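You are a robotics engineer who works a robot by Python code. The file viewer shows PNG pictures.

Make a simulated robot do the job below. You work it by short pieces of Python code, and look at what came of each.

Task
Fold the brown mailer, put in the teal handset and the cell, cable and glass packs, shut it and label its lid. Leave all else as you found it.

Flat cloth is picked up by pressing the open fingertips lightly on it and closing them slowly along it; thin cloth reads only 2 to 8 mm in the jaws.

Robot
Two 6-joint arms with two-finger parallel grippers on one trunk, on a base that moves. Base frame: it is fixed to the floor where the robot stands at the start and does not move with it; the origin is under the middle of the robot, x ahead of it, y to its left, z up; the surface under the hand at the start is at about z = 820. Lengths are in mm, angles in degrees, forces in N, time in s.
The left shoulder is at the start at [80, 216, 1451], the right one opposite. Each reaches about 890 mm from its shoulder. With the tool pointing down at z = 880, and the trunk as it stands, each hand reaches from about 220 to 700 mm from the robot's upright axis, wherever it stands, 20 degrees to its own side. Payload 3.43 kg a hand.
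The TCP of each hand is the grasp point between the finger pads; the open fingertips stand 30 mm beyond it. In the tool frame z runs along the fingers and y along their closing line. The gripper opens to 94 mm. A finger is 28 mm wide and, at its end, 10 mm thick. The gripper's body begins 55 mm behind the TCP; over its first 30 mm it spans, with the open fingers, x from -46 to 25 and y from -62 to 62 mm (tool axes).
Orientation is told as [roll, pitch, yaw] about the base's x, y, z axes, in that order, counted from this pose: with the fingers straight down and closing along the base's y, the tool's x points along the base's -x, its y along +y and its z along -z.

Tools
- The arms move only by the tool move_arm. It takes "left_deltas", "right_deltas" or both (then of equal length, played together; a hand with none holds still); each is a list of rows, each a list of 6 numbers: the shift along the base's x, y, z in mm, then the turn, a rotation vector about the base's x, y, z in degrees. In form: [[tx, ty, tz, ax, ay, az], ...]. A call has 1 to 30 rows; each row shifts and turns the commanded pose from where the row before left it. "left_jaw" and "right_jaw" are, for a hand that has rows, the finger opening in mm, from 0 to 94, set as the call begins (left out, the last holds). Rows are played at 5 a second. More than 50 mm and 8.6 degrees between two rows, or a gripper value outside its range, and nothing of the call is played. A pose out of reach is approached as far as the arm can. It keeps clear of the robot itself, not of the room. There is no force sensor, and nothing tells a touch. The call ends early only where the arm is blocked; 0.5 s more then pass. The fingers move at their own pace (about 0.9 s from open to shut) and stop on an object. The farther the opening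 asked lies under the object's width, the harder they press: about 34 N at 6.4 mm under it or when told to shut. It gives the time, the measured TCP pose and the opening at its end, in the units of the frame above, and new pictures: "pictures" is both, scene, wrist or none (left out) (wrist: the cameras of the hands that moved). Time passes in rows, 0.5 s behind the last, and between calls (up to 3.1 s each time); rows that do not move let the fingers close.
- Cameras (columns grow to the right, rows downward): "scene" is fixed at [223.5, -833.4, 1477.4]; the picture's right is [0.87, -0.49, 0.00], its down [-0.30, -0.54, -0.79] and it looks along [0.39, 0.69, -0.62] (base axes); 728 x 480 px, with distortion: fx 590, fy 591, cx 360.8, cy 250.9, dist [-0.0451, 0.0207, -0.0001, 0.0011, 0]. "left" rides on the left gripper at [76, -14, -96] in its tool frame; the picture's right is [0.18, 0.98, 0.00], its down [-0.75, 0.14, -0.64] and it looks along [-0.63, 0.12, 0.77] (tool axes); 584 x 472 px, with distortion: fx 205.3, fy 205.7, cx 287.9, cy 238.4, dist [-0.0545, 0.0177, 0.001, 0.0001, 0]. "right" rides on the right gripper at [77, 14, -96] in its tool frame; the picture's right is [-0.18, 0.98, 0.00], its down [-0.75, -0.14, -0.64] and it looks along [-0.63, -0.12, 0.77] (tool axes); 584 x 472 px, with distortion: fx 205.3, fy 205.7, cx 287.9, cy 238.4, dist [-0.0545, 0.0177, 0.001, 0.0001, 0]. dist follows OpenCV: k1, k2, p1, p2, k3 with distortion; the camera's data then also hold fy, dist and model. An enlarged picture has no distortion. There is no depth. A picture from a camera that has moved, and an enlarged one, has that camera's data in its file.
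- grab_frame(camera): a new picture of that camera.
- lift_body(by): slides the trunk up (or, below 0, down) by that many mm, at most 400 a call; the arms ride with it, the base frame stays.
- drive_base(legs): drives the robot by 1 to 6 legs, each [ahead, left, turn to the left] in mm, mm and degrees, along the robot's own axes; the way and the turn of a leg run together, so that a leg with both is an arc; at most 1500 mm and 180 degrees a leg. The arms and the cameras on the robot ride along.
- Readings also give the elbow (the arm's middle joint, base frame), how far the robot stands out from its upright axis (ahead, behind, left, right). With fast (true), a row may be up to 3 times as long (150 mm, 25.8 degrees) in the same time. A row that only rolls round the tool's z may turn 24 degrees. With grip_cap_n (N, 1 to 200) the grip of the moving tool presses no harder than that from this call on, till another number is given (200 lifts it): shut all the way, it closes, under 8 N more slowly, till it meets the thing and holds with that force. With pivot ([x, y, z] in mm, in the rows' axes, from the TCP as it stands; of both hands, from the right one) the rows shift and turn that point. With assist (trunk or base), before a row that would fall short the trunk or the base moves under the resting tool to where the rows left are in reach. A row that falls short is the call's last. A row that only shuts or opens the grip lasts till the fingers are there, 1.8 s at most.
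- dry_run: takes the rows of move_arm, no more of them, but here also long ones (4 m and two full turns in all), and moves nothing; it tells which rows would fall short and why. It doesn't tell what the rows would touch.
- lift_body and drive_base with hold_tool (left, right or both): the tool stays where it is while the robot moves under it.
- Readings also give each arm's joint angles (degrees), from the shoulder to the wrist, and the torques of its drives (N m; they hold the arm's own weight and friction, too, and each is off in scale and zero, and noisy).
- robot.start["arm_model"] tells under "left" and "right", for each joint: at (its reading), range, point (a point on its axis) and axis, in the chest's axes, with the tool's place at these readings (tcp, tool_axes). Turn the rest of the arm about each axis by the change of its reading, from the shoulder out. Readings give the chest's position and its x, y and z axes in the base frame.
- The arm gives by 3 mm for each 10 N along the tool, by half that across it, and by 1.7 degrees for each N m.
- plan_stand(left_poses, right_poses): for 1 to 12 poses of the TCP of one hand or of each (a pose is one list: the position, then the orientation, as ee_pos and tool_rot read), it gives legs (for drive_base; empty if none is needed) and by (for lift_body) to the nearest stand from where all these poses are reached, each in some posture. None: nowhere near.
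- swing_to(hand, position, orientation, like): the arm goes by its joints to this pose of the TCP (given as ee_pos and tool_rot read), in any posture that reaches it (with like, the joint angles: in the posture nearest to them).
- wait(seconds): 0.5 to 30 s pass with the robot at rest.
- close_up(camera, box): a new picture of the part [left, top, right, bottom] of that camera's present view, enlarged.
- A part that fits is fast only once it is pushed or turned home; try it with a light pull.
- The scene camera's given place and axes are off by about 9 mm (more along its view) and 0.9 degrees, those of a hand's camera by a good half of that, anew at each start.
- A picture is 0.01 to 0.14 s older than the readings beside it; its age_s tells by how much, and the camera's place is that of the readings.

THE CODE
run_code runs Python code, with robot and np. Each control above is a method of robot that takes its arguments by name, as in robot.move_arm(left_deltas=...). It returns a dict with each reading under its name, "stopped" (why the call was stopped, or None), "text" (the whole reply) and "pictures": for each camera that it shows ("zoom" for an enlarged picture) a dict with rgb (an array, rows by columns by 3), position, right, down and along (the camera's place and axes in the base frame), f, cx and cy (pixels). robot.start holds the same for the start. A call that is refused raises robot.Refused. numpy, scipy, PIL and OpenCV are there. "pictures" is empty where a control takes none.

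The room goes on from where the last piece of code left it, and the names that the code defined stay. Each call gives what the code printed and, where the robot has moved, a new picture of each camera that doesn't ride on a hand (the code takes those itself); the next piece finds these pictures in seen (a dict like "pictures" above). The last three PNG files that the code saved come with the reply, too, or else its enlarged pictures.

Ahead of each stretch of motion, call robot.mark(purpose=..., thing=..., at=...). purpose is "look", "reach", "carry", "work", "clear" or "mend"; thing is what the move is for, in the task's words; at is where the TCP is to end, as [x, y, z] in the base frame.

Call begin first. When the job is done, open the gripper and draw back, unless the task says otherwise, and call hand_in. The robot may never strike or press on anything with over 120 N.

Request:
begin()

```text
The code runs in /workdir/runs/start0.
t: 0.0
left_ee_pos: [607.0, 191.7, 1055.1]
left_tool_rot: [0.0, -0.1, 0.0]
left_gripper_width: 93.9
left_joint angles: [-2.5, 31.9, 0.0, 82.6, 0.0, -114.5, 2.5]
left_joint torques: [0.22, 15.83, 1.22, 5.35, -0.29, 0.15, 0.14]
left_elbow: [305.7, 205.1, 1161.6]
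right_ee_pos: [458.3, -275.5, 991.2]
right_tool_rot: [0.0, 0.0, 0.0]
right_gripper_width: 93.9
right_joint angles: [9.0, 6.8, 0.0, 108.2, 0.0, -115.0, -9.0]
right_joint torques: [-0.8, 11.36, -0.28, 6.23, 0.16, 0.09, 0.11]
right_elbow: [159.0, -230.1, 1093.8]
trunk travel left (down, up): [-783.0, 57.0]
robot x, y, heading: [-0.7, -0.3, -0.1]
stands out: [653.0, 332.0, 304.0, 337.0]
chest position: [1.0, -0.8, 1451.7]
chest axes: [[1.0, 0.0, -0.0002], [0.0, 1.0, 0.0], [0.0002, 0.0, 1.0]]
at 0 s; pictures: scene
```

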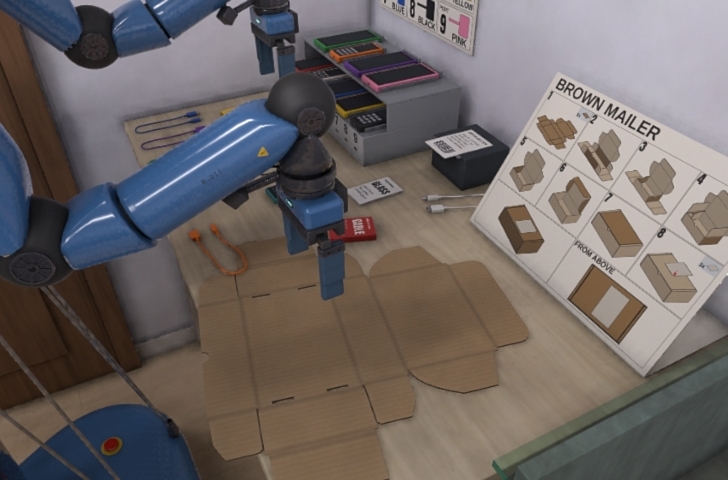

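```python
from PIL import Image
import json, cv2
print(robot.start.keys())
def save(p,name):
    Image.fromarray(p['rgb'] if isinstance(p,dict) else p).save(name)
r=robot.close_up(camera='scene',box=[470,60,728,380]); save(r['pictures']['zoom'],'z1.png'); print(r['text'])
r=robot.grab_frame(camera='left'); L0=r['pictures']['left']; save(L0,'l.png')
r=robot.grab_frame(camera='right'); R0=r['pictures']['right']; save(R0,'r.png')
print({k:v for k,v in R0.items() if k!='rgb'})
print(robot.start['arm_model'])
```

```text
dict_keys(['stopped', 'text', 't', 'left_ee_pos', 'left_tool_rot', 'left_gripper_width', 'left_joint angles', 'left_joint torques', 'left_elbow', 'right_ee_pos', 'right_tool_rot', 'right_gripper_width', 'right_joint angles', 'right_joint torques', 'right_elbow', 'trunk travel left (down, up)', 'robot x, y, heading', 'stands out', 'chest position', 'chest axes', 'pictures', 'arm_model'])
1.48 times; it has an f, cx and cy of its own
{'position': array([ 381.8, -261.3, 1087.2]), 'right': array([ 1.838e-01,  9.829e-01, -1.000e-04]), 'down': array([ 0.7531, -0.1408,  0.6426]), 'along': array([ 0.6316, -0.1182, -0.7662]), 'f': 205.3, 'cx': 287.9, 'cy': 238.4, 'fy': 205.7, 'dist': array([-0.0545,  0.0177,  0.001 ,  0.0001,  0.    ]), 'model': 'radial', 'age_s': 0.032}
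{'left': {'at': [-2.51, 31.88, 0.0, 82.65, 0.0, -114.53, 2.51], 'range': [[-107.0, 107.0], [-66.0, 124.0], [0.0, 0.0], [2.0, 147.0], [-164.0, 164.0], [-115.0, 115.0], [-172.0, 172.0]], 'point': [[79.6, 215.7, 102.1], [79.6, 215.7, 0.2], [137.0, 213.1, -92.1], [302.4, 205.9, -287.9], [410.1, 201.2, -279.4], [606.3, 192.6, -189.7], [606.3, 192.6, -259.7]], 'axis': [[-0.0002, 0.0, 1.0], [-0.0438, -0.999, 0.0], [0.0, 0.0, 0.0], [-0.0438, -0.999, 0.0], [-0.9087, 0.0398, -0.4155], [-0.0438, -0.999, 0.0], [-0.0003, 0.0, 1.0]], 'slides': [False, False, False, False, False, False, False], 'tcp': [606.4, 192.6, -394.7], 'tool_axes': [[-1.0, 0.0, -0.0003], [0.0, 1.0, 0.0], [0.0003, 0.0, -1.0]]}, 'right': {'at': [8.95, 6.77, 0.0, 108.22, -0.02, -114.98, -9.0], 'range': [[-107.0, 107.0], [-66.0, 124.0], [0.0, 0.0], [2.0, 147.0], [-164.0, 164.0], [-115.0, 115.0], [-172.0, 172.0]], 'point': [[79.6, -215.6, 102.1], [79.6, -215.6, 0.2], [92.3, -217.6, -107.7], [158.2, -228.0, -355.3], [264.7, -244.7, -345.9], [458.0, -275.2, -254.6], [458.0, -275.2, -324.6]], 'axis': [[0.0002, 0.0, -1.0], [-0.1556, -0.9878, 0.0], [0.0, 0.0, 0.0], [-0.1556, -0.9878, 0.0], [0.8952, -0.141, 0.4227], [-0.1557, -0.9878, 0.0002], [0.0004, -0.0003, -1.0]], 'slides': [False, False, False, False, False, False, False], 'tcp': [458.1, -275.3, -459.6], 'tool_axes': [[-1.0, -0.0006, -0.0004], [-0.0006, 1.0, -0.0003], [0.0004, -0.0003, -1.0]]}}
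at 0 s; pictures: z1.png, l.png, r.png
```

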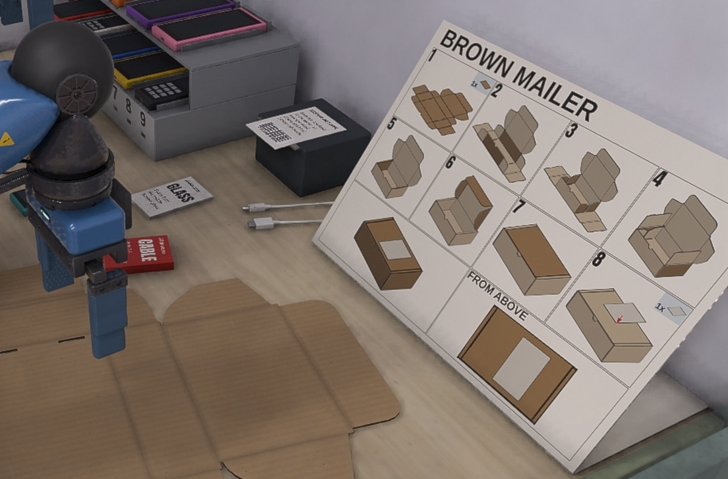

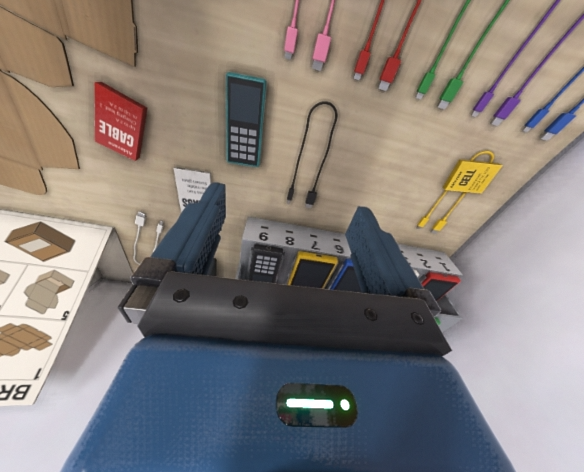

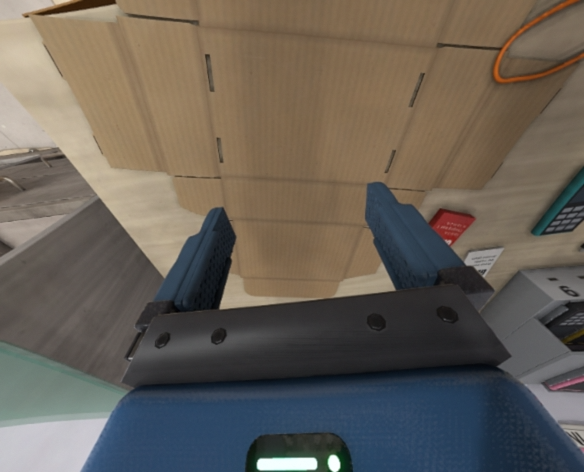

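```python
r=robot.close_up(camera='scene',box=[500,90,640,190]); save(r['pictures']['zoom'],'z1.png'); print(r['text'])
r=robot.close_up(camera='scene',box=[610,130,728,260]); save(r['pictures']['zoom'],'z2.png'); print(r['text'])
r=robot.close_up(camera='scene',box=[490,140,650,270]); save(r['pictures']['zoom'],'z3.png'); print(r['text'])
```

```text
4.72 times; it has an f, cx and cy of its own
3.64 times; it has an f, cx and cy of its own
3.65 times; it has an f, cx and cy of its own
at 0 s; pictures: z1.png, z2.png, z3.png
```

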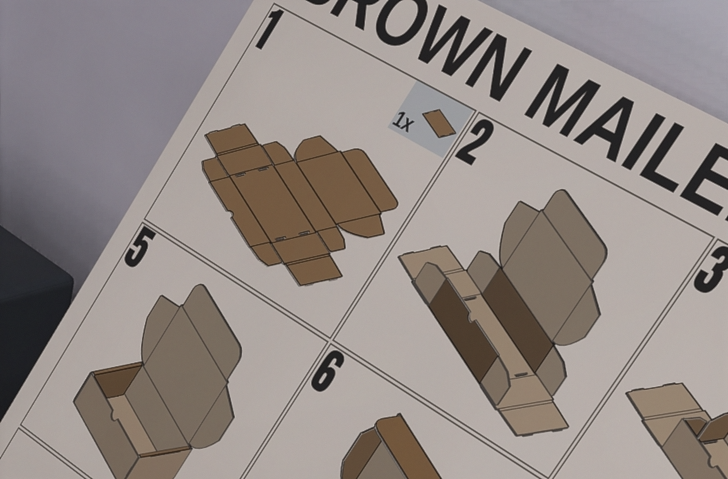

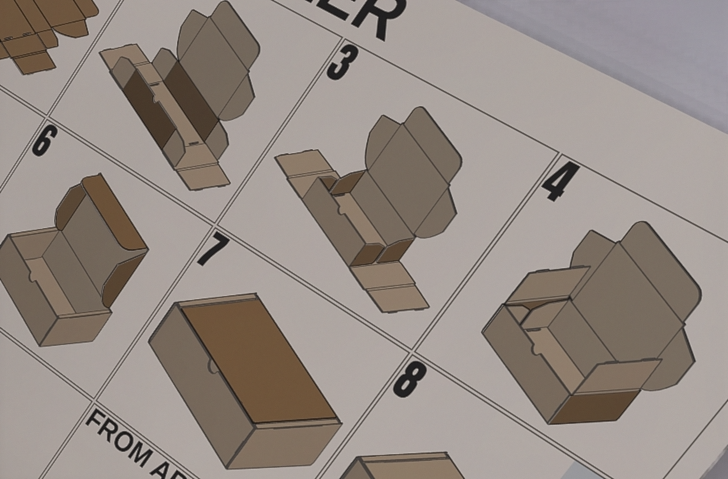

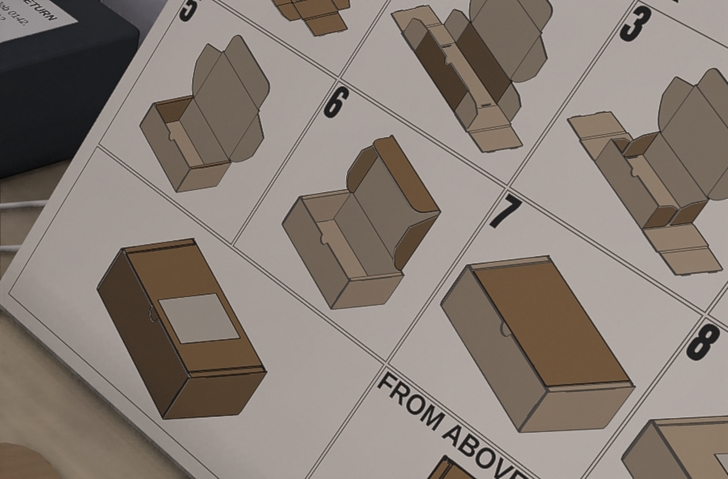

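```python
r=robot.close_up(camera='scene',box=[560,230,728,360]); save(r['pictures']['zoom'],'z1.png'); print(r['text'])
r=robot.close_up(camera='scene',box=[330,110,510,250]); save(r['pictures']['zoom'],'z2.png'); print(r['text'])
r=robot.close_up(camera='scene',box=[180,210,540,480]); save(r['pictures']['zoom'],'z3.png'); print(r['text'])
```

```text
3.64 times; it has an f, cx and cy of its own
3.41 times; it has an f, cx and cy of its own
1.76 times; it has an f, cx and cy of its own
at 0 s; pictures: z1.png, z2.png, z3.png
```

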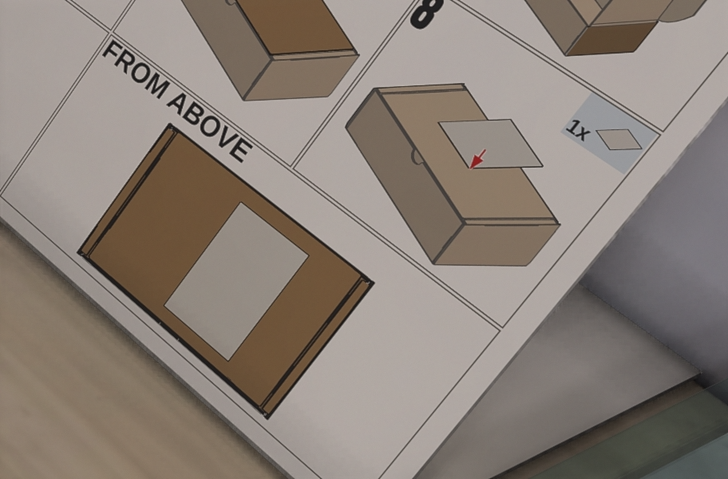

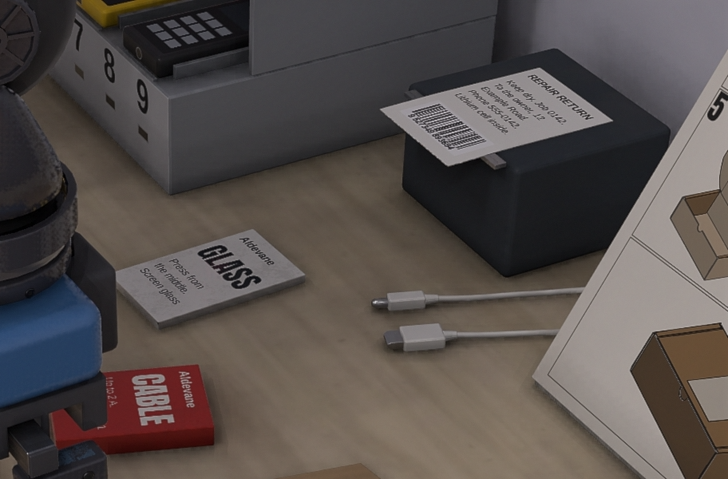

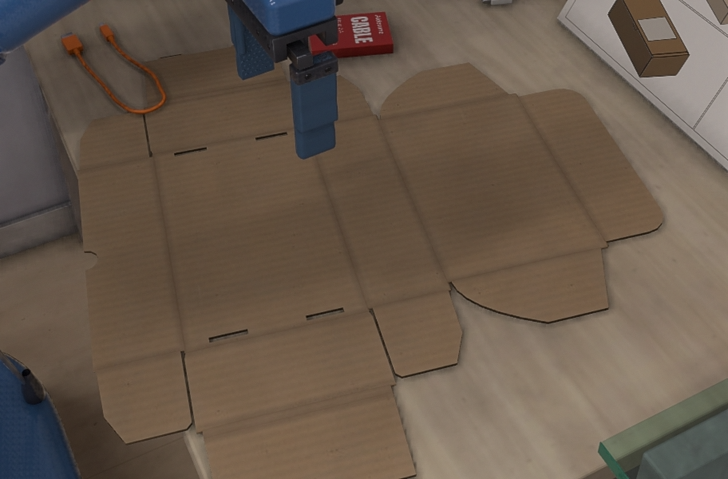

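```python
from scipy.spatial.transform import Rotation as Rot
from PIL import ImageDraw
def camK(p):
    K=np.array([[p['f'],0,p['cx']],[0,p.get('fy',p['f']),p['cy']],[0,0,1.]])
    d=np.array(p.get('dist',np.zeros(5)),float) if p.get('dist',None) is not None else np.zeros(5)
    R=np.array([p['right'],p['down'],p['along']],float)
    return K,d,R,np.array(p['position'],float)
def proj(p,P):
    K,d,R,c=camK(p); P=np.asarray(P,float); sh=P.shape[:-1]
    q=(P.reshape(-1,3)-c)@R.T
    z=np.where(q[:,2]>1e-3,q[:,2],1e-3)
    x=q[:,0]/z;y=q[:,1]/z;r2=x*x+y*y
    k=1+d[0]*r2+d[1]*r2*r2+d[4]*r2**3
    xd=x*k+2*d[2]*x*y+d[3]*(r2+2*x*x); yd=y*k+d[2]*(r2+2*y*y)+2*d[3]*x*y
    uv=np.stack([K[0,0]*xd+K[0,2],K[1,1]*yd+K[1,2]],1)
    uv[q[:,2]<=1e-3]=-1e4
    return uv.reshape(sh+(2,))
def ray(p,uv):
    K,d,R,c=camK(p)
    n=cv2.undistortPointsIter(np.array(uv,float).reshape(-1,1,2),K,d,None,None,(3,50,1e-9)).reshape(-1,2)
    v=np.c_[n,np.ones(len(n))]@R
    return c,v/np.linalg.norm(v,axis=1,keepdims=True)
def bp(p,uv,z=820):
    c,v=ray(p,uv); t=(z-c[2])/v[:,2]; o=c+v*t[:,None]
    return o[0] if np.ndim(uv)==1 else o
def tri(obs):
    A=np.zeros((3,3));b=np.zeros(3);rs=[]
    for p,uv in obs:
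        c,v=ray(p,uv);v=v[0];M=np.eye(3)-np.outer(v,v);A+=M;b+=M@c;rs.append((c,M))
    X=np.linalg.solve(A,b)
    return X,[round(float(np.linalg.norm(M@(X-c))),1) for c,M in rs]
def ortho(p,x0,x1,y0,y1,z=820,s=1.5,grid=50):
    # picture: up = +x, left = +y
    xs=np.arange(x1,x0,-1/s); ys=np.arange(y1,y0,-1/s)
    X,Y=np.meshgrid(xs,ys,indexing='ij')
    uv=proj(p,np.stack([X,Y,np.full_like(X,z)],-1)).astype(np.float32)
    im=cv2.remap(p['rgb'],uv[...,0],uv[...,1],cv2.INTER_CUBIC)
    I=Image.fromarray(im);D=ImageDraw.Draw(I,'RGBA')
    if grid:
        for x in np.arange(np.ceil(x0/grid)*grid,x1,grid):
            D.line([(0,(x1-x)*s),(I.width,(x1-x)*s)],fill=(0,255,255,70));D.text((2,(x1-x)*s),str(int(x)),fill=(255,255,0,255))
        for y in np.arange(np.ceil(y0/grid)*grid,y1,grid):
            D.line([((y1-y)*s,0),((y1-y)*s,I.height)],fill=(0,255,255,70));D.text(((y1-y)*s+2,2),str(int(y)),fill=(255,255,0,255))
    return np.array(I)
S0=robot.grab_frame(camera='scene')['pictures']['scene']
save(ortho(S0,200,950,-650,500,s=1.1),'o1.png')
save(ortho(R0,200,950,-650,500,s=1.1),'o2.png')
save(ortho(L0,200,950,-650,500,s=1.1),'o3.png')
```

```text
at 0 s; pictures: o1.png, o2.png, o3.png
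```

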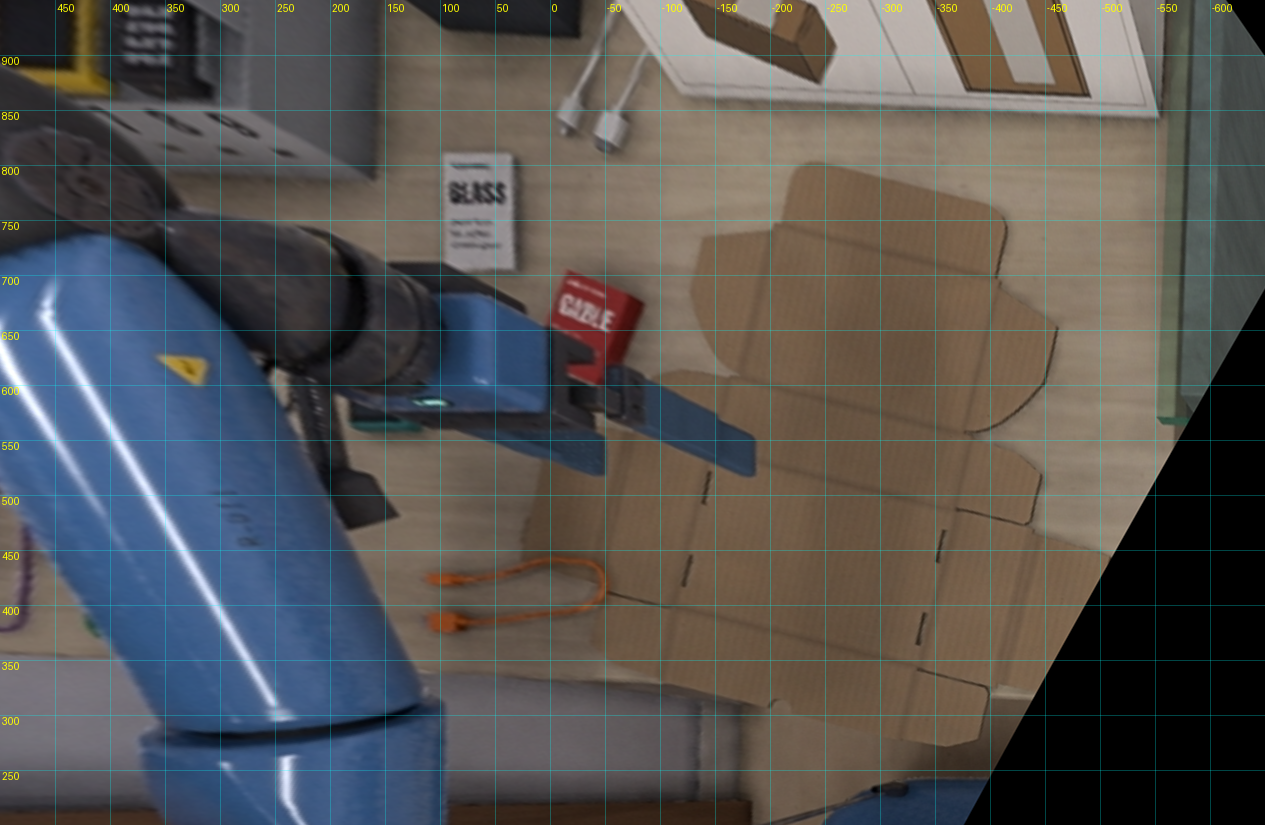

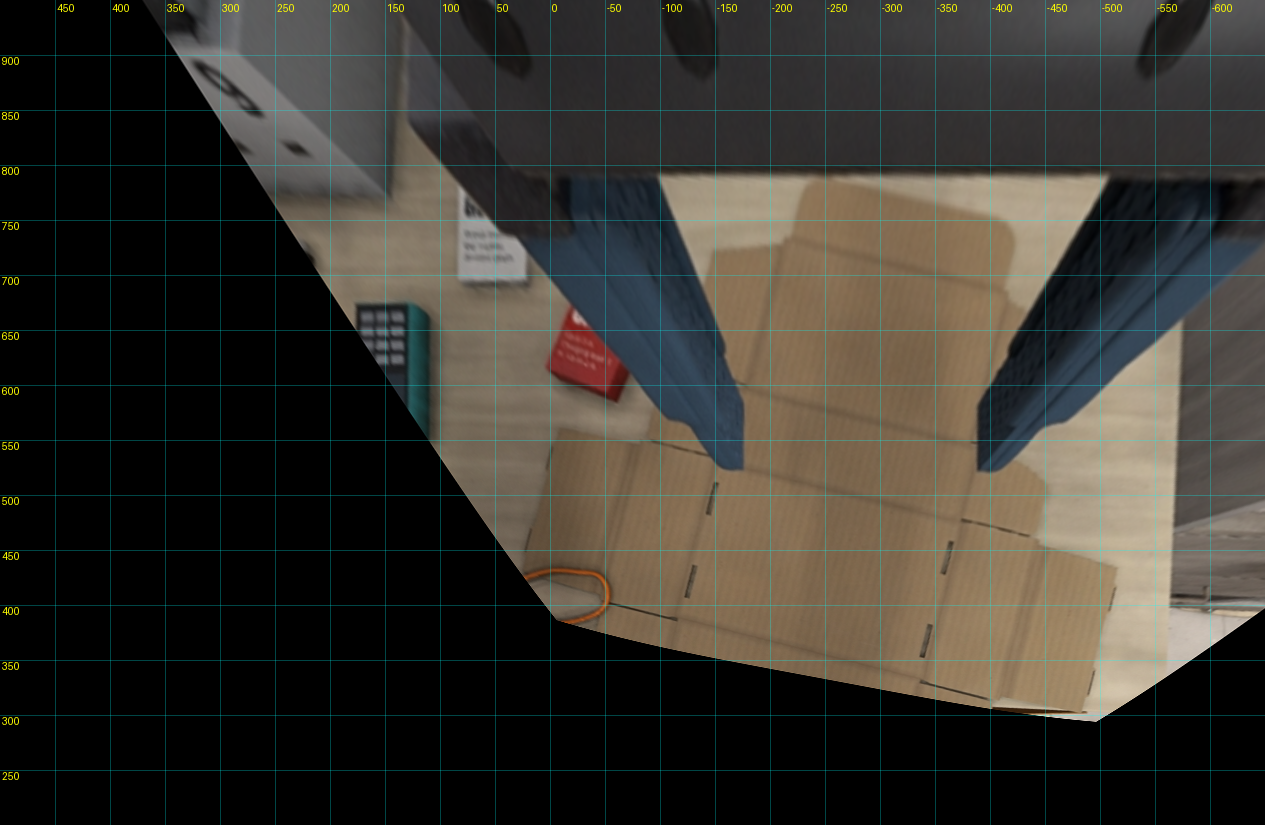

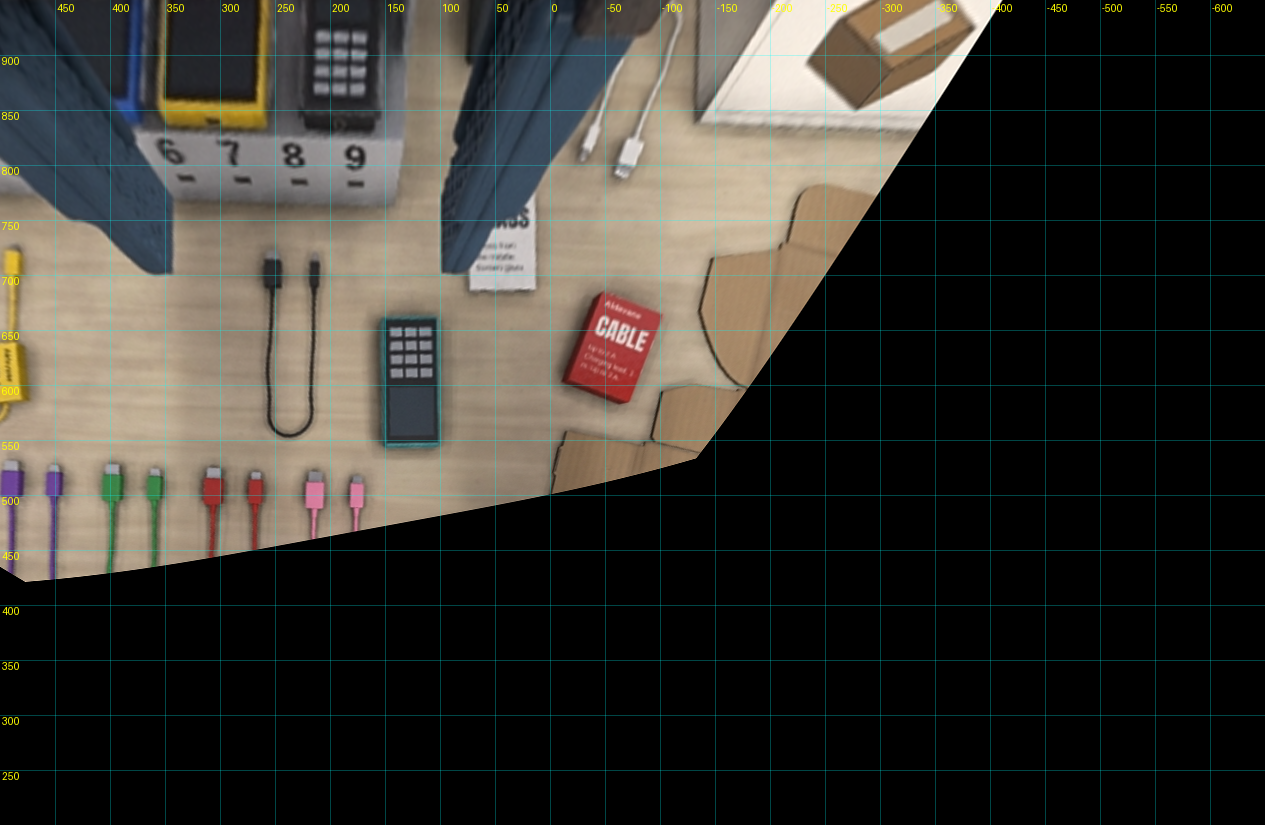

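```python
r=robot.close_up(camera='scene',box=[170,205,290,305]); save(r['pictures']['zoom'],'z1.png'); print(r['text'])
r=robot.close_up(camera='right',box=[420,0,584,130]); save(r['pictures']['zoom'],'z2.png'); print(r['text'])
r=robot.close_up(camera='left',box=[400,120,540,250]); save(r['pictures']['zoom'],'z3.png'); print(r['text'])
```

```text
4.77 times; it has an f, cx and cy of its own
3.47 times; it has an f, cx and cy of its own
3.51 times; it has an f, cx and cy of its own
at 0 s; pictures: z1.png, z2.png, z3.png
```

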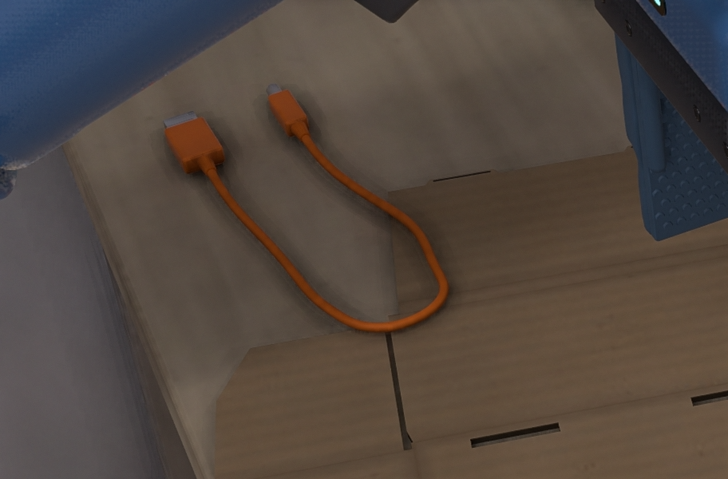

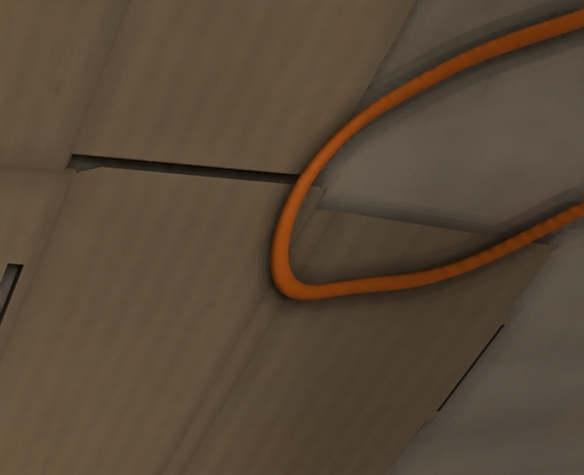

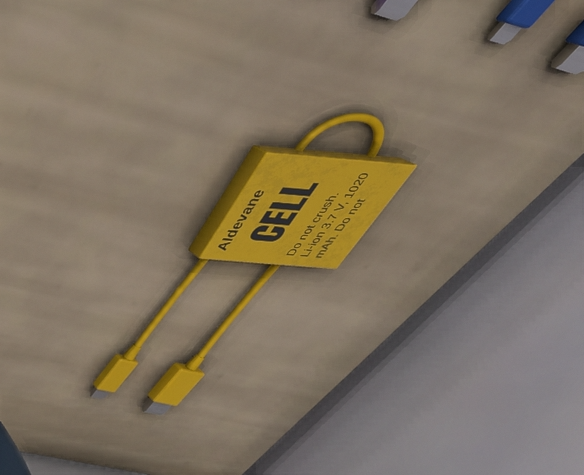

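```python
import time
def zoom(cam,box,name=None):
    r=robot.close_up(camera=cam,box=[int(b) for b in box]); p=r['pictures']['zoom']
    if name: save(p,name)
    return p
ZG=zoom('scene',[200,140,420,310],'z1.png')
ZG2=zoom('scene',[265,225,385,305],'z2.png')
ZG3=zoom('scene',[200,0,330,86],'z3.png')
print({k:v for k,v in ZG.items() if k!='rgb'})
```

```text
{'position': array([ 223.5, -833.4, 1477.4]), 'right': array([ 0.8722, -0.4892,  0.    ]), 'down': array([-0.3018, -0.538 , -0.7871]), 'along': array([ 0.3851,  0.6864, -0.6169]), 'f': 1657.4, 'cx': 507.9, 'cy': 312.5, 'age_s': 0.049}
at 0 s; pictures: z1.png, z2.png, z3.png
```

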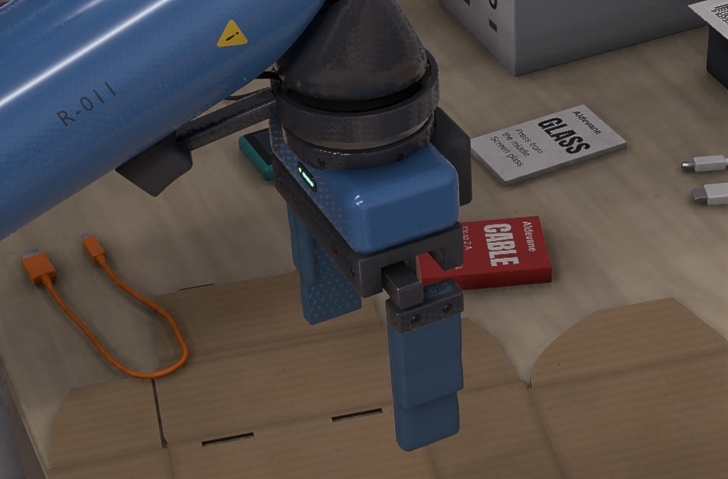

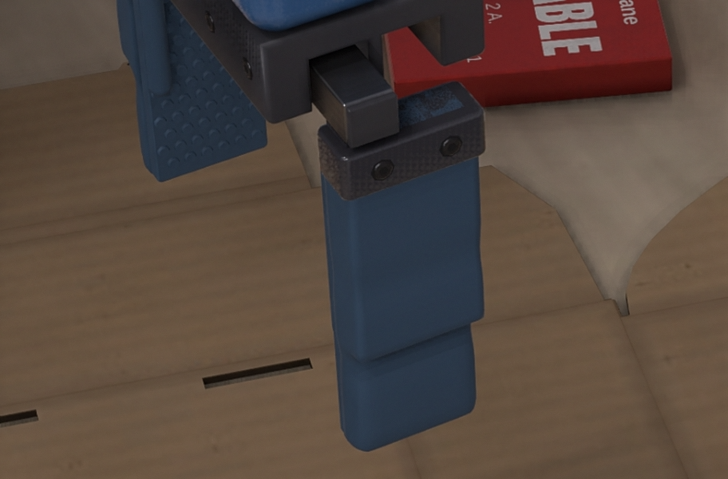

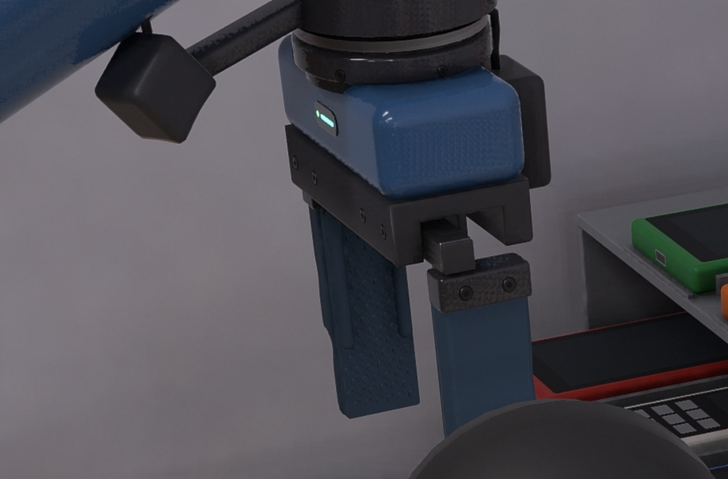

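```python
def hires(cam,box=None,k=4):
    """mosaic of enlarged pictures -> one undistorted pinhole picture, k times the size"""
    base=robot.grab_frame(camera=cam)['pictures'][cam]
    H,W=base['rgb'].shape[:2]
    if box is None: box=[0,0,W,H]
    f=base['f']*k
    tw,th=W/k*0.85,H/k*0.85
    nx=int(np.ceil((box[2]-box[0])/(tw*0.9)));ny=int(np.ceil((box[3]-box[1])/(th*0.9)))
    tiles=[]
    for i in range(nx):
        for j in range(ny):
            l=box[0]+(box[2]-box[0]-tw)*(i/max(nx-1,1)); t=box[1]+(box[3]-box[1]-th)*(j/max(ny-1,1))
            l=min(max(l,0),W-tw);t=min(max(t,0),H-th)
            tiles.append(zoom(cam,[l,t,l+tw,t+th]))
    xs=[];ys=[]
    for p in tiles:
        h,w=p['rgb'].shape[:2]
        xs+=[-p['cx']/p['f'],(w-p['cx'])/p['f']];ys+=[-p['cy']/p['f'],(h-p['cy'])/p['f']]
    cx=-min(xs)*f;cy=-min(ys)*f;WW=int((max(xs)-min(xs))*f);HH=int((max(ys)-min(ys))*f)
    acc=np.zeros((HH,WW,3),np.float32);ws=np.zeros((HH,WW),np.float32)
    for p in tiles:
        h,w=p['rgb'].shape[:2];s=f/p['f']
        M=np.array([[s,0,cx-s*p['cx']],[0,s,cy-s*p['cy']]])
        wt=np.minimum.outer(np.minimum(np.arange(h),np.arange(h)[::-1]),np.minimum(np.arange(w),np.arange(w)[::-1])).astype(np.float32)
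        wt=cv2.warpAffine(wt,M,(WW,HH))
        acc+=cv2.warpAffine(p['rgb'].astype(np.float32),M,(WW,HH),flags=cv2.INTER_LINEAR,borderMode=cv2.BORDER_REPLICATE)*wt[...,None];ws+=wt
    o={kk:tiles[0][kk] for kk in ('position','right','down','along')}
    o.update(rgb=(acc/np.maximum(ws,1e-6)[...,None]).clip(0,255).astype(np.uint8),f=f,cx=cx,cy=cy,cam=cam)
    return o
t0=time.time()
HS0=hires('scene',[100,100,560,480],k=4); print(time.time()-t0)
HR0=hires('right',[0,0,584,320],k=4); HL0=hires('left',[0,0,584,320],k=4); print(time.time()-t0)
def gain(im,g=1.5): return (im.astype(float)*g).clip(0,255).astype(np.uint8)
save(gain(ortho(HS0,250,830,-560,130,z=823,s=2)),'o1.png')
save(gain(ortho(HR0,250,830,-560,130,z=823,s=2)),'o2.png')
save(gain(ortho(HL0,450,880,-350,600,z=823,s=1.6),1.2),'o3.png')
print(robot.grab_frame(camera='scene')['text'])
```

```text
15.766400337219238
45.90390372276306
taken
at 0 s; pictures: o1.png, o2.png, o3.png
```

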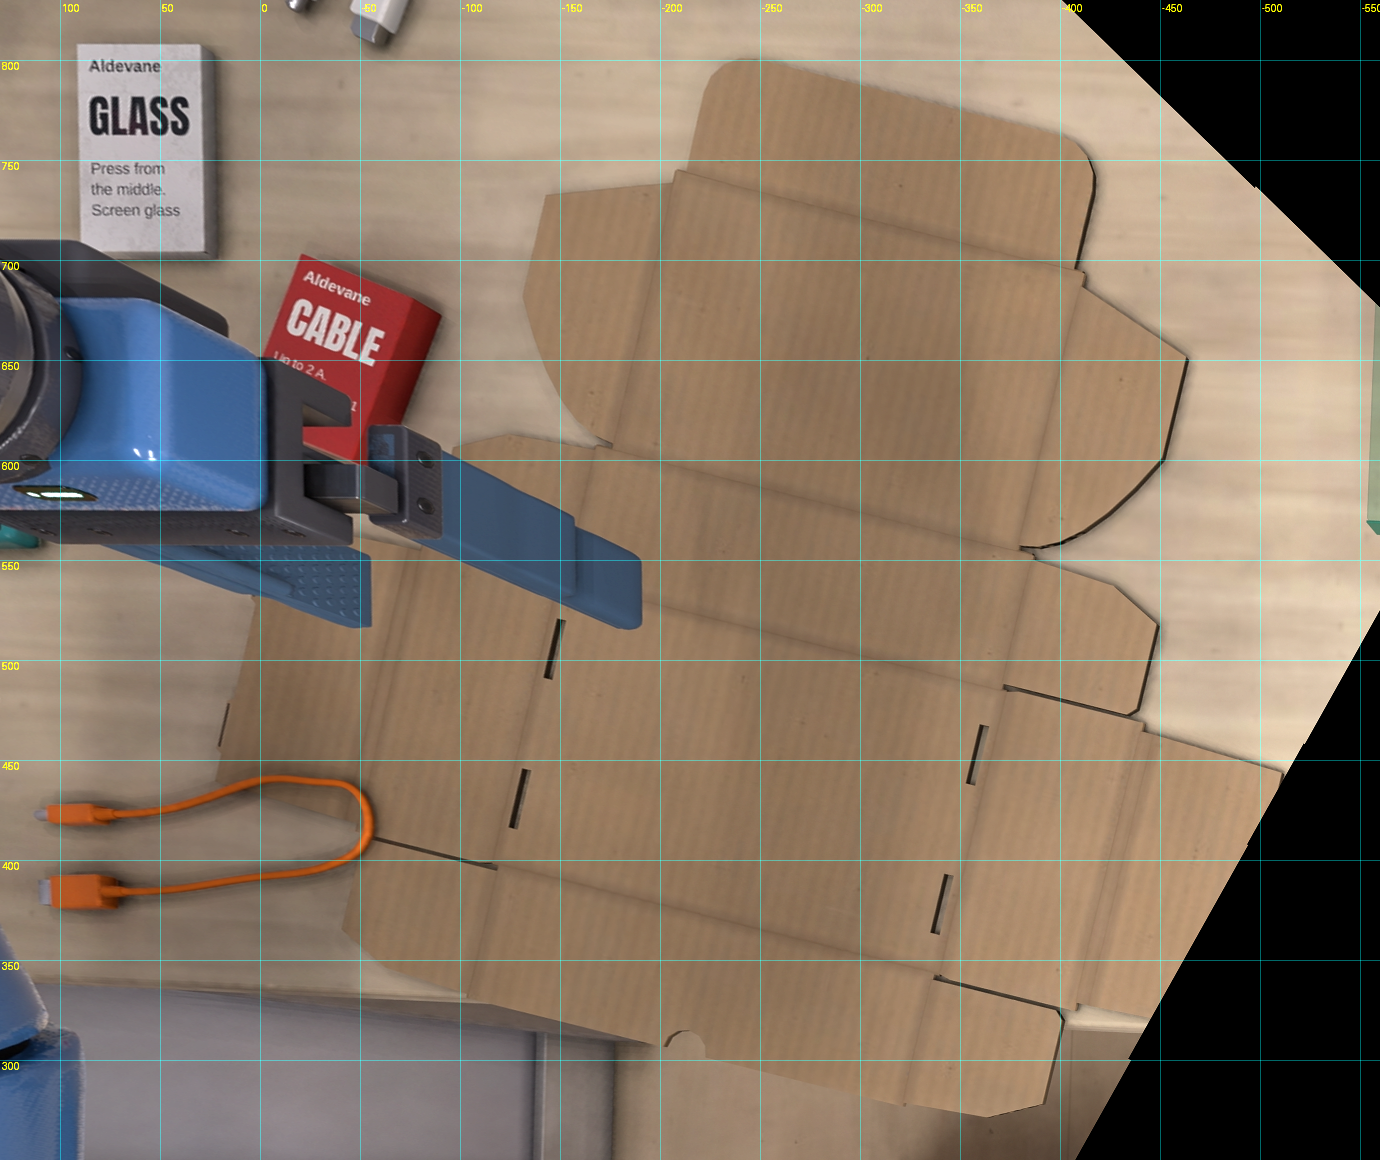

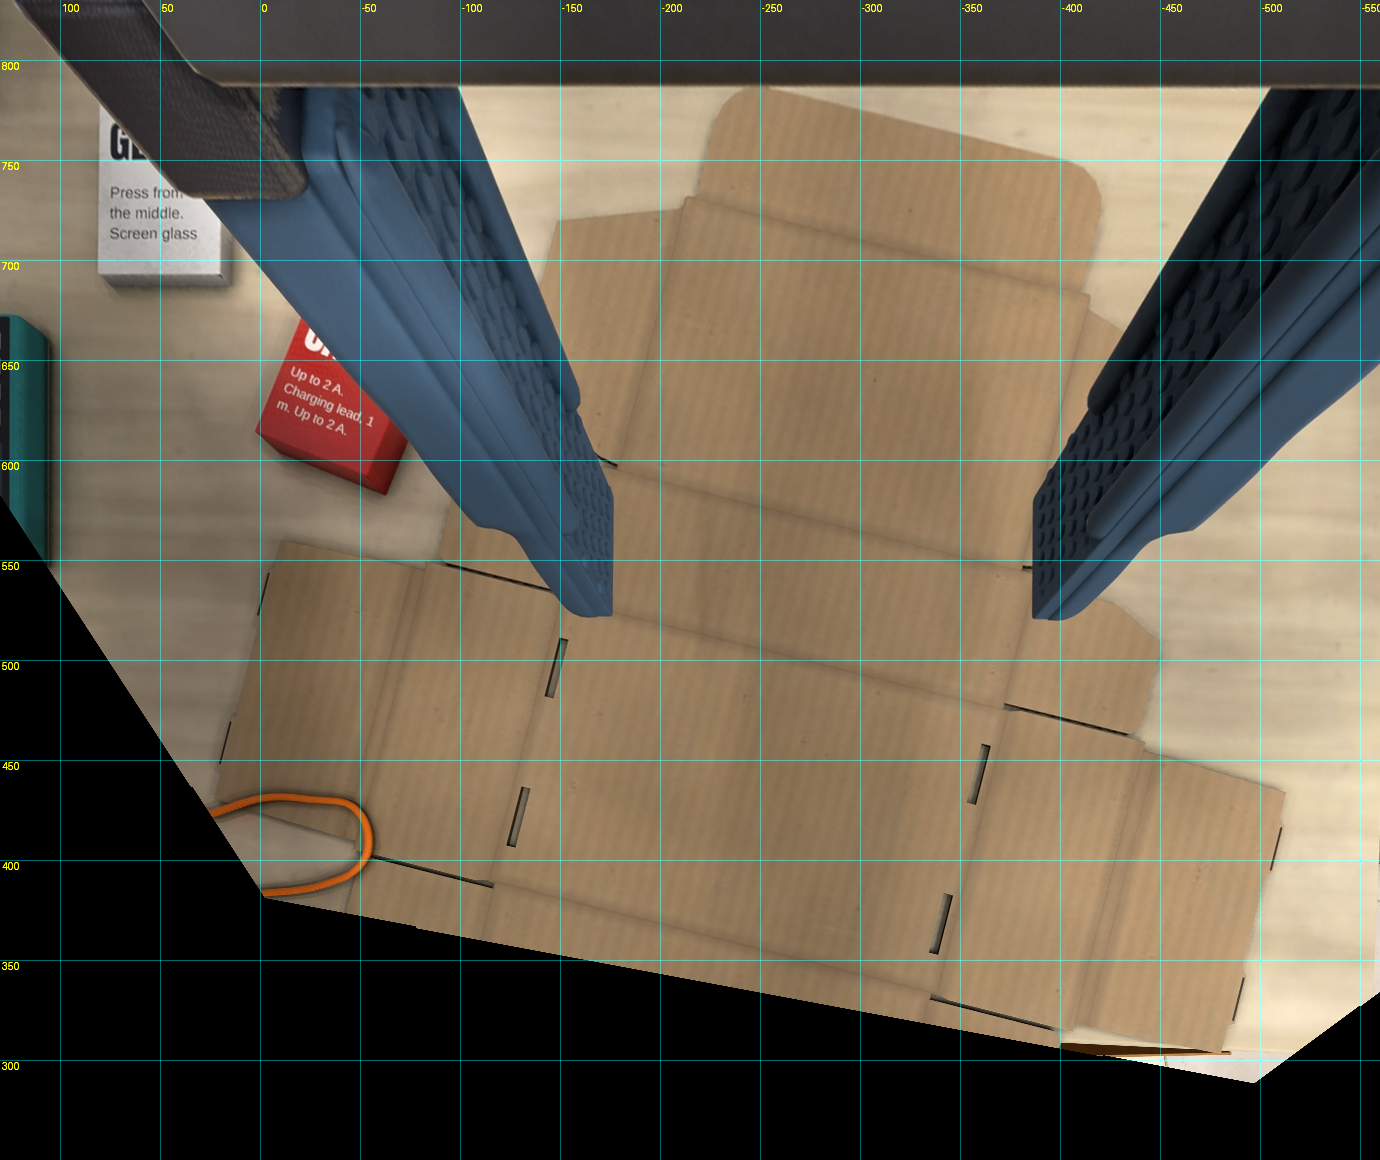

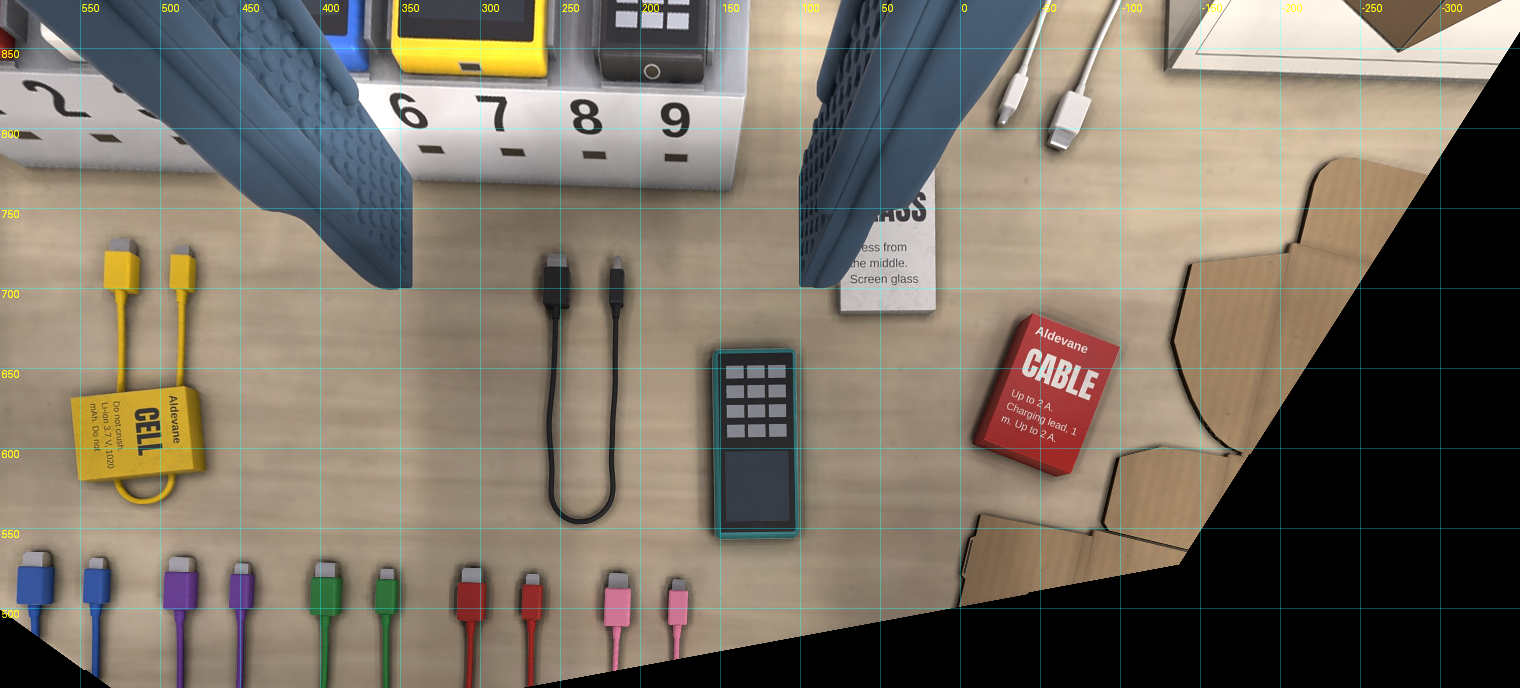

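```python
from scipy.optimize import least_squares
def o2w(col,row,x1,y1,s,z=823): return np.array([x1-row/s,y1-col/s,z])
def pS(c,r): return proj(HS0,o2w(c,r,830,130,2))
def pR(c,r): return proj(HR0,o2w(c,r,830,130,2))
def pL(c,r): return proj(HL0,o2w(c,r,880,600,1.6))
def crop(p,uv,h=60,k=4,marks=()):
    u,v=int(uv[0]),int(uv[1])
    I=Image.fromarray(gain(p['rgb'],1.4)).crop((u-h,v-h,u+h,v+h)).resize((2*h*k,2*h*k),Image.BICUBIC)
    D=ImageDraw.Draw(I)
    for m in list(marks)+[uv]:
        a=(m[0]-(u-h)+.5)*k;b=(m[1]-(v-h)+.5)*k
        D.line([(a-6,b),(a+6,b)],fill=(255,0,0));D.line([(a,b-6),(a,b+6)],fill=(255,0,0))
    return np.array(I)
R0m=np.array([[-1,0,0],[0,1,0],[0,0,-1.]])
def toolR(rpy): return Rot.from_euler('xyz',rpy,degrees=True).as_matrix()@R0m
def toRPY(R): return Rot.from_matrix(R@R0m.T).as_euler('xyz',degrees=True)
st=robot.start
def tool2w(r,h,p): return np.array(r[h+'_ee_pos'])+np.asarray(p,float)@toolR(r[h+'_tool_rot']).T
tips=[(x,y,30) for y in(-47,47) for x in (-14,14)]
rows=[]
for cam,h in ((HS0,'right'),(HR0,'right'),(HL0,'left')):
    rows.append(np.hstack([crop(cam,proj(cam,tool2w(st,h,t)),h=60,k=3) for t in tips]))
save(np.vstack(rows),'o1.png')
```

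```text
at 0 s; pictures: o1.png
```

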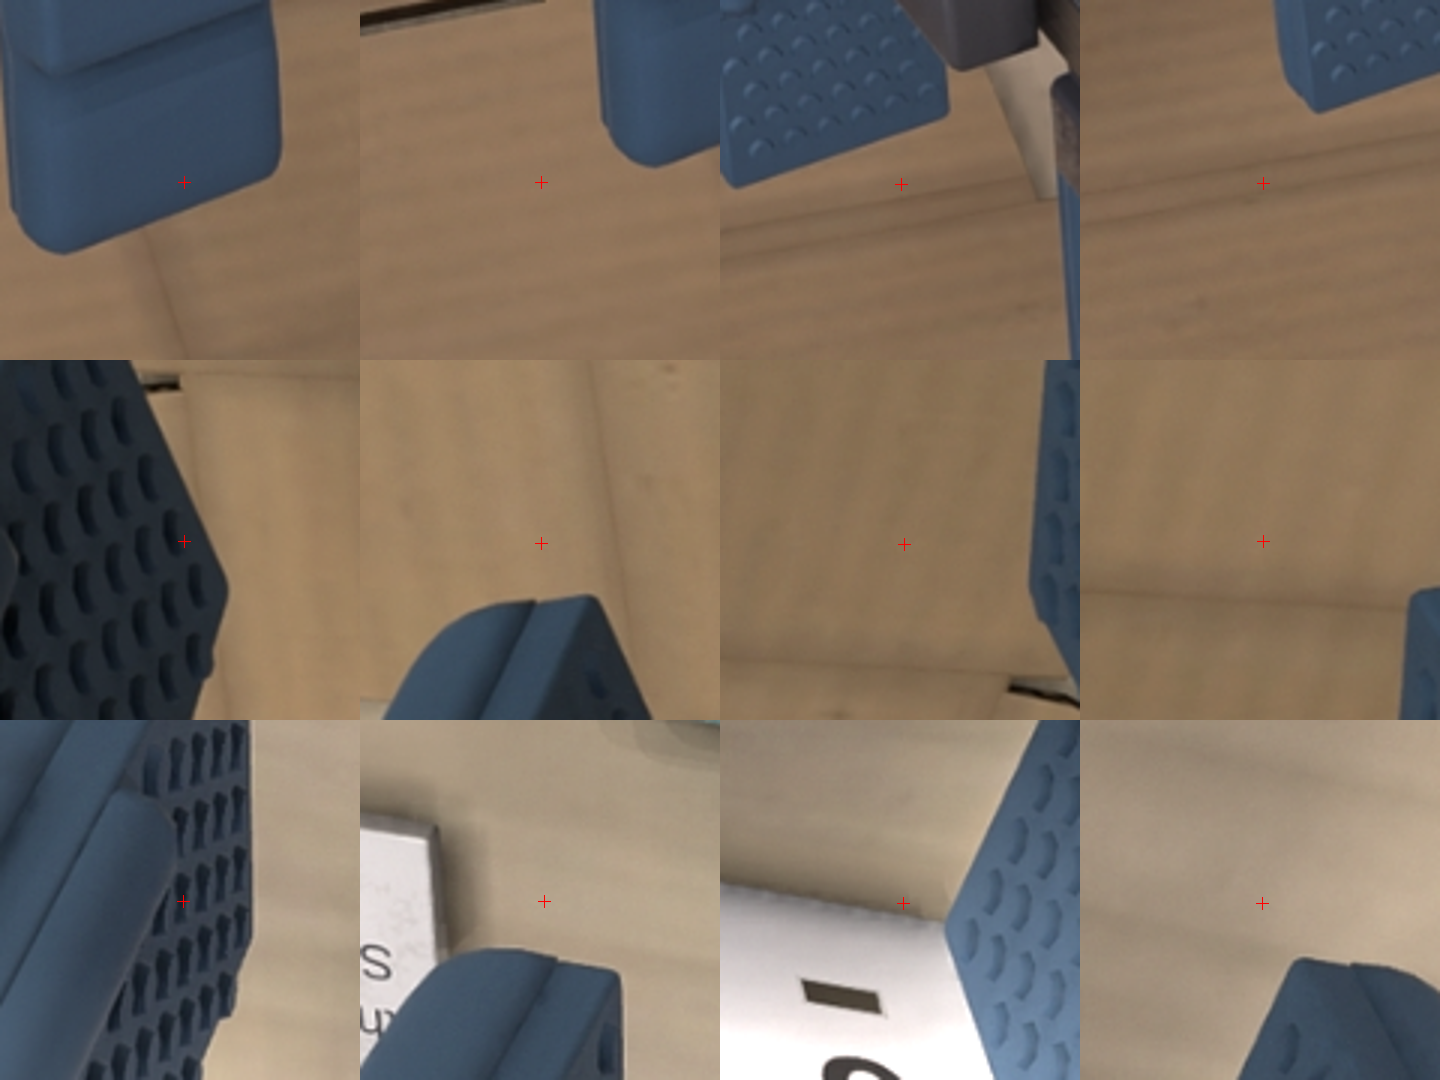

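```python
def fromcrop(cam,h,t,a,b,hh=60,k=3):
    uv=proj(cam,tool2w(st,h,t)); u,v=int(uv[0]),int(uv[1])
    return np.array([a/k+(u-hh)-.5,b/k+(v-hh)-.5])
tipobs=[('right','right',tips[i],fromcrop(HR0,'right',tips[i],*ab)) for i,ab in enumerate([(228,230),(237,235),(310,228),(329,232)])]
tipobs+=[('left','left',tips[i],fromcrop(HL0,'left',tips[i],*ab)) for i,ab in enumerate([(252,220),(261,251),(225,210),(218,237)])]
tipobs+=[('scene','right',tips[i],fromcrop(HS0,'right',tips[i],*ab)) for i,ab in ((2,(229,114)),(3,(236,114)))]
ZG3b=zoom('scene',[235,30,325,90])
save(np.hstack([crop(ZG3b,proj(ZG3b,tool2w(st,'left',t)),h=90,k=3) for t in tips[2:]]),'o1.png')
# side by side crops of shared points
pts={'lidFL':dict(scene=pS(676,170),right=pR(686,197),left=pL(1293,243)),
'dustL':dict(scene=pS(546,195),right=pR(557,221),left=pL(1191,265)),
'lidFR':dict(scene=pS(1084,272),right=pR(1090,295)),
'sLB':dict(scene=pS(554.5,649.3),right=pR(556.5,668)),
'sLF':dict(scene=pS(519.5,798.5),right=pR(518.5,817)),
'sRB':dict(scene=pS(977.5,754.5),right=pR(978.5,774)),
'sRF':dict(scene=pS(942,904),right=pR(941,924)),
'wingR':dict(scene=pS(1283,771),right=pR(1286,792)),
'wingL':dict(right=pR(283,540),left=pL(979,515)),
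'speck':dict(scene=pS(901,186),right=pR(910,211)),
'glassNL':dict(scene=pS(78,251),right=pR(98,274),left=pL(840,311)),
'glassNR':dict(scene=pS(203,252),right=pR(223,275),left=pL(935,310)),
'cabFL':dict(scene=pS(303,254),left=pL(1038,314)),
}
C0={'scene':HS0,'right':HR0,'left':HL0}
T=[]
for n,o in pts.items():
    T.append(np.vstack([crop(C0[c],o[c],h=16,k=4) if c in o else np.zeros((128,128,3),np.uint8) for c in C0]))
save(np.hstack(T),'o2.png')
```

```text
at 0 s; pictures: o1.png, o2.png
```

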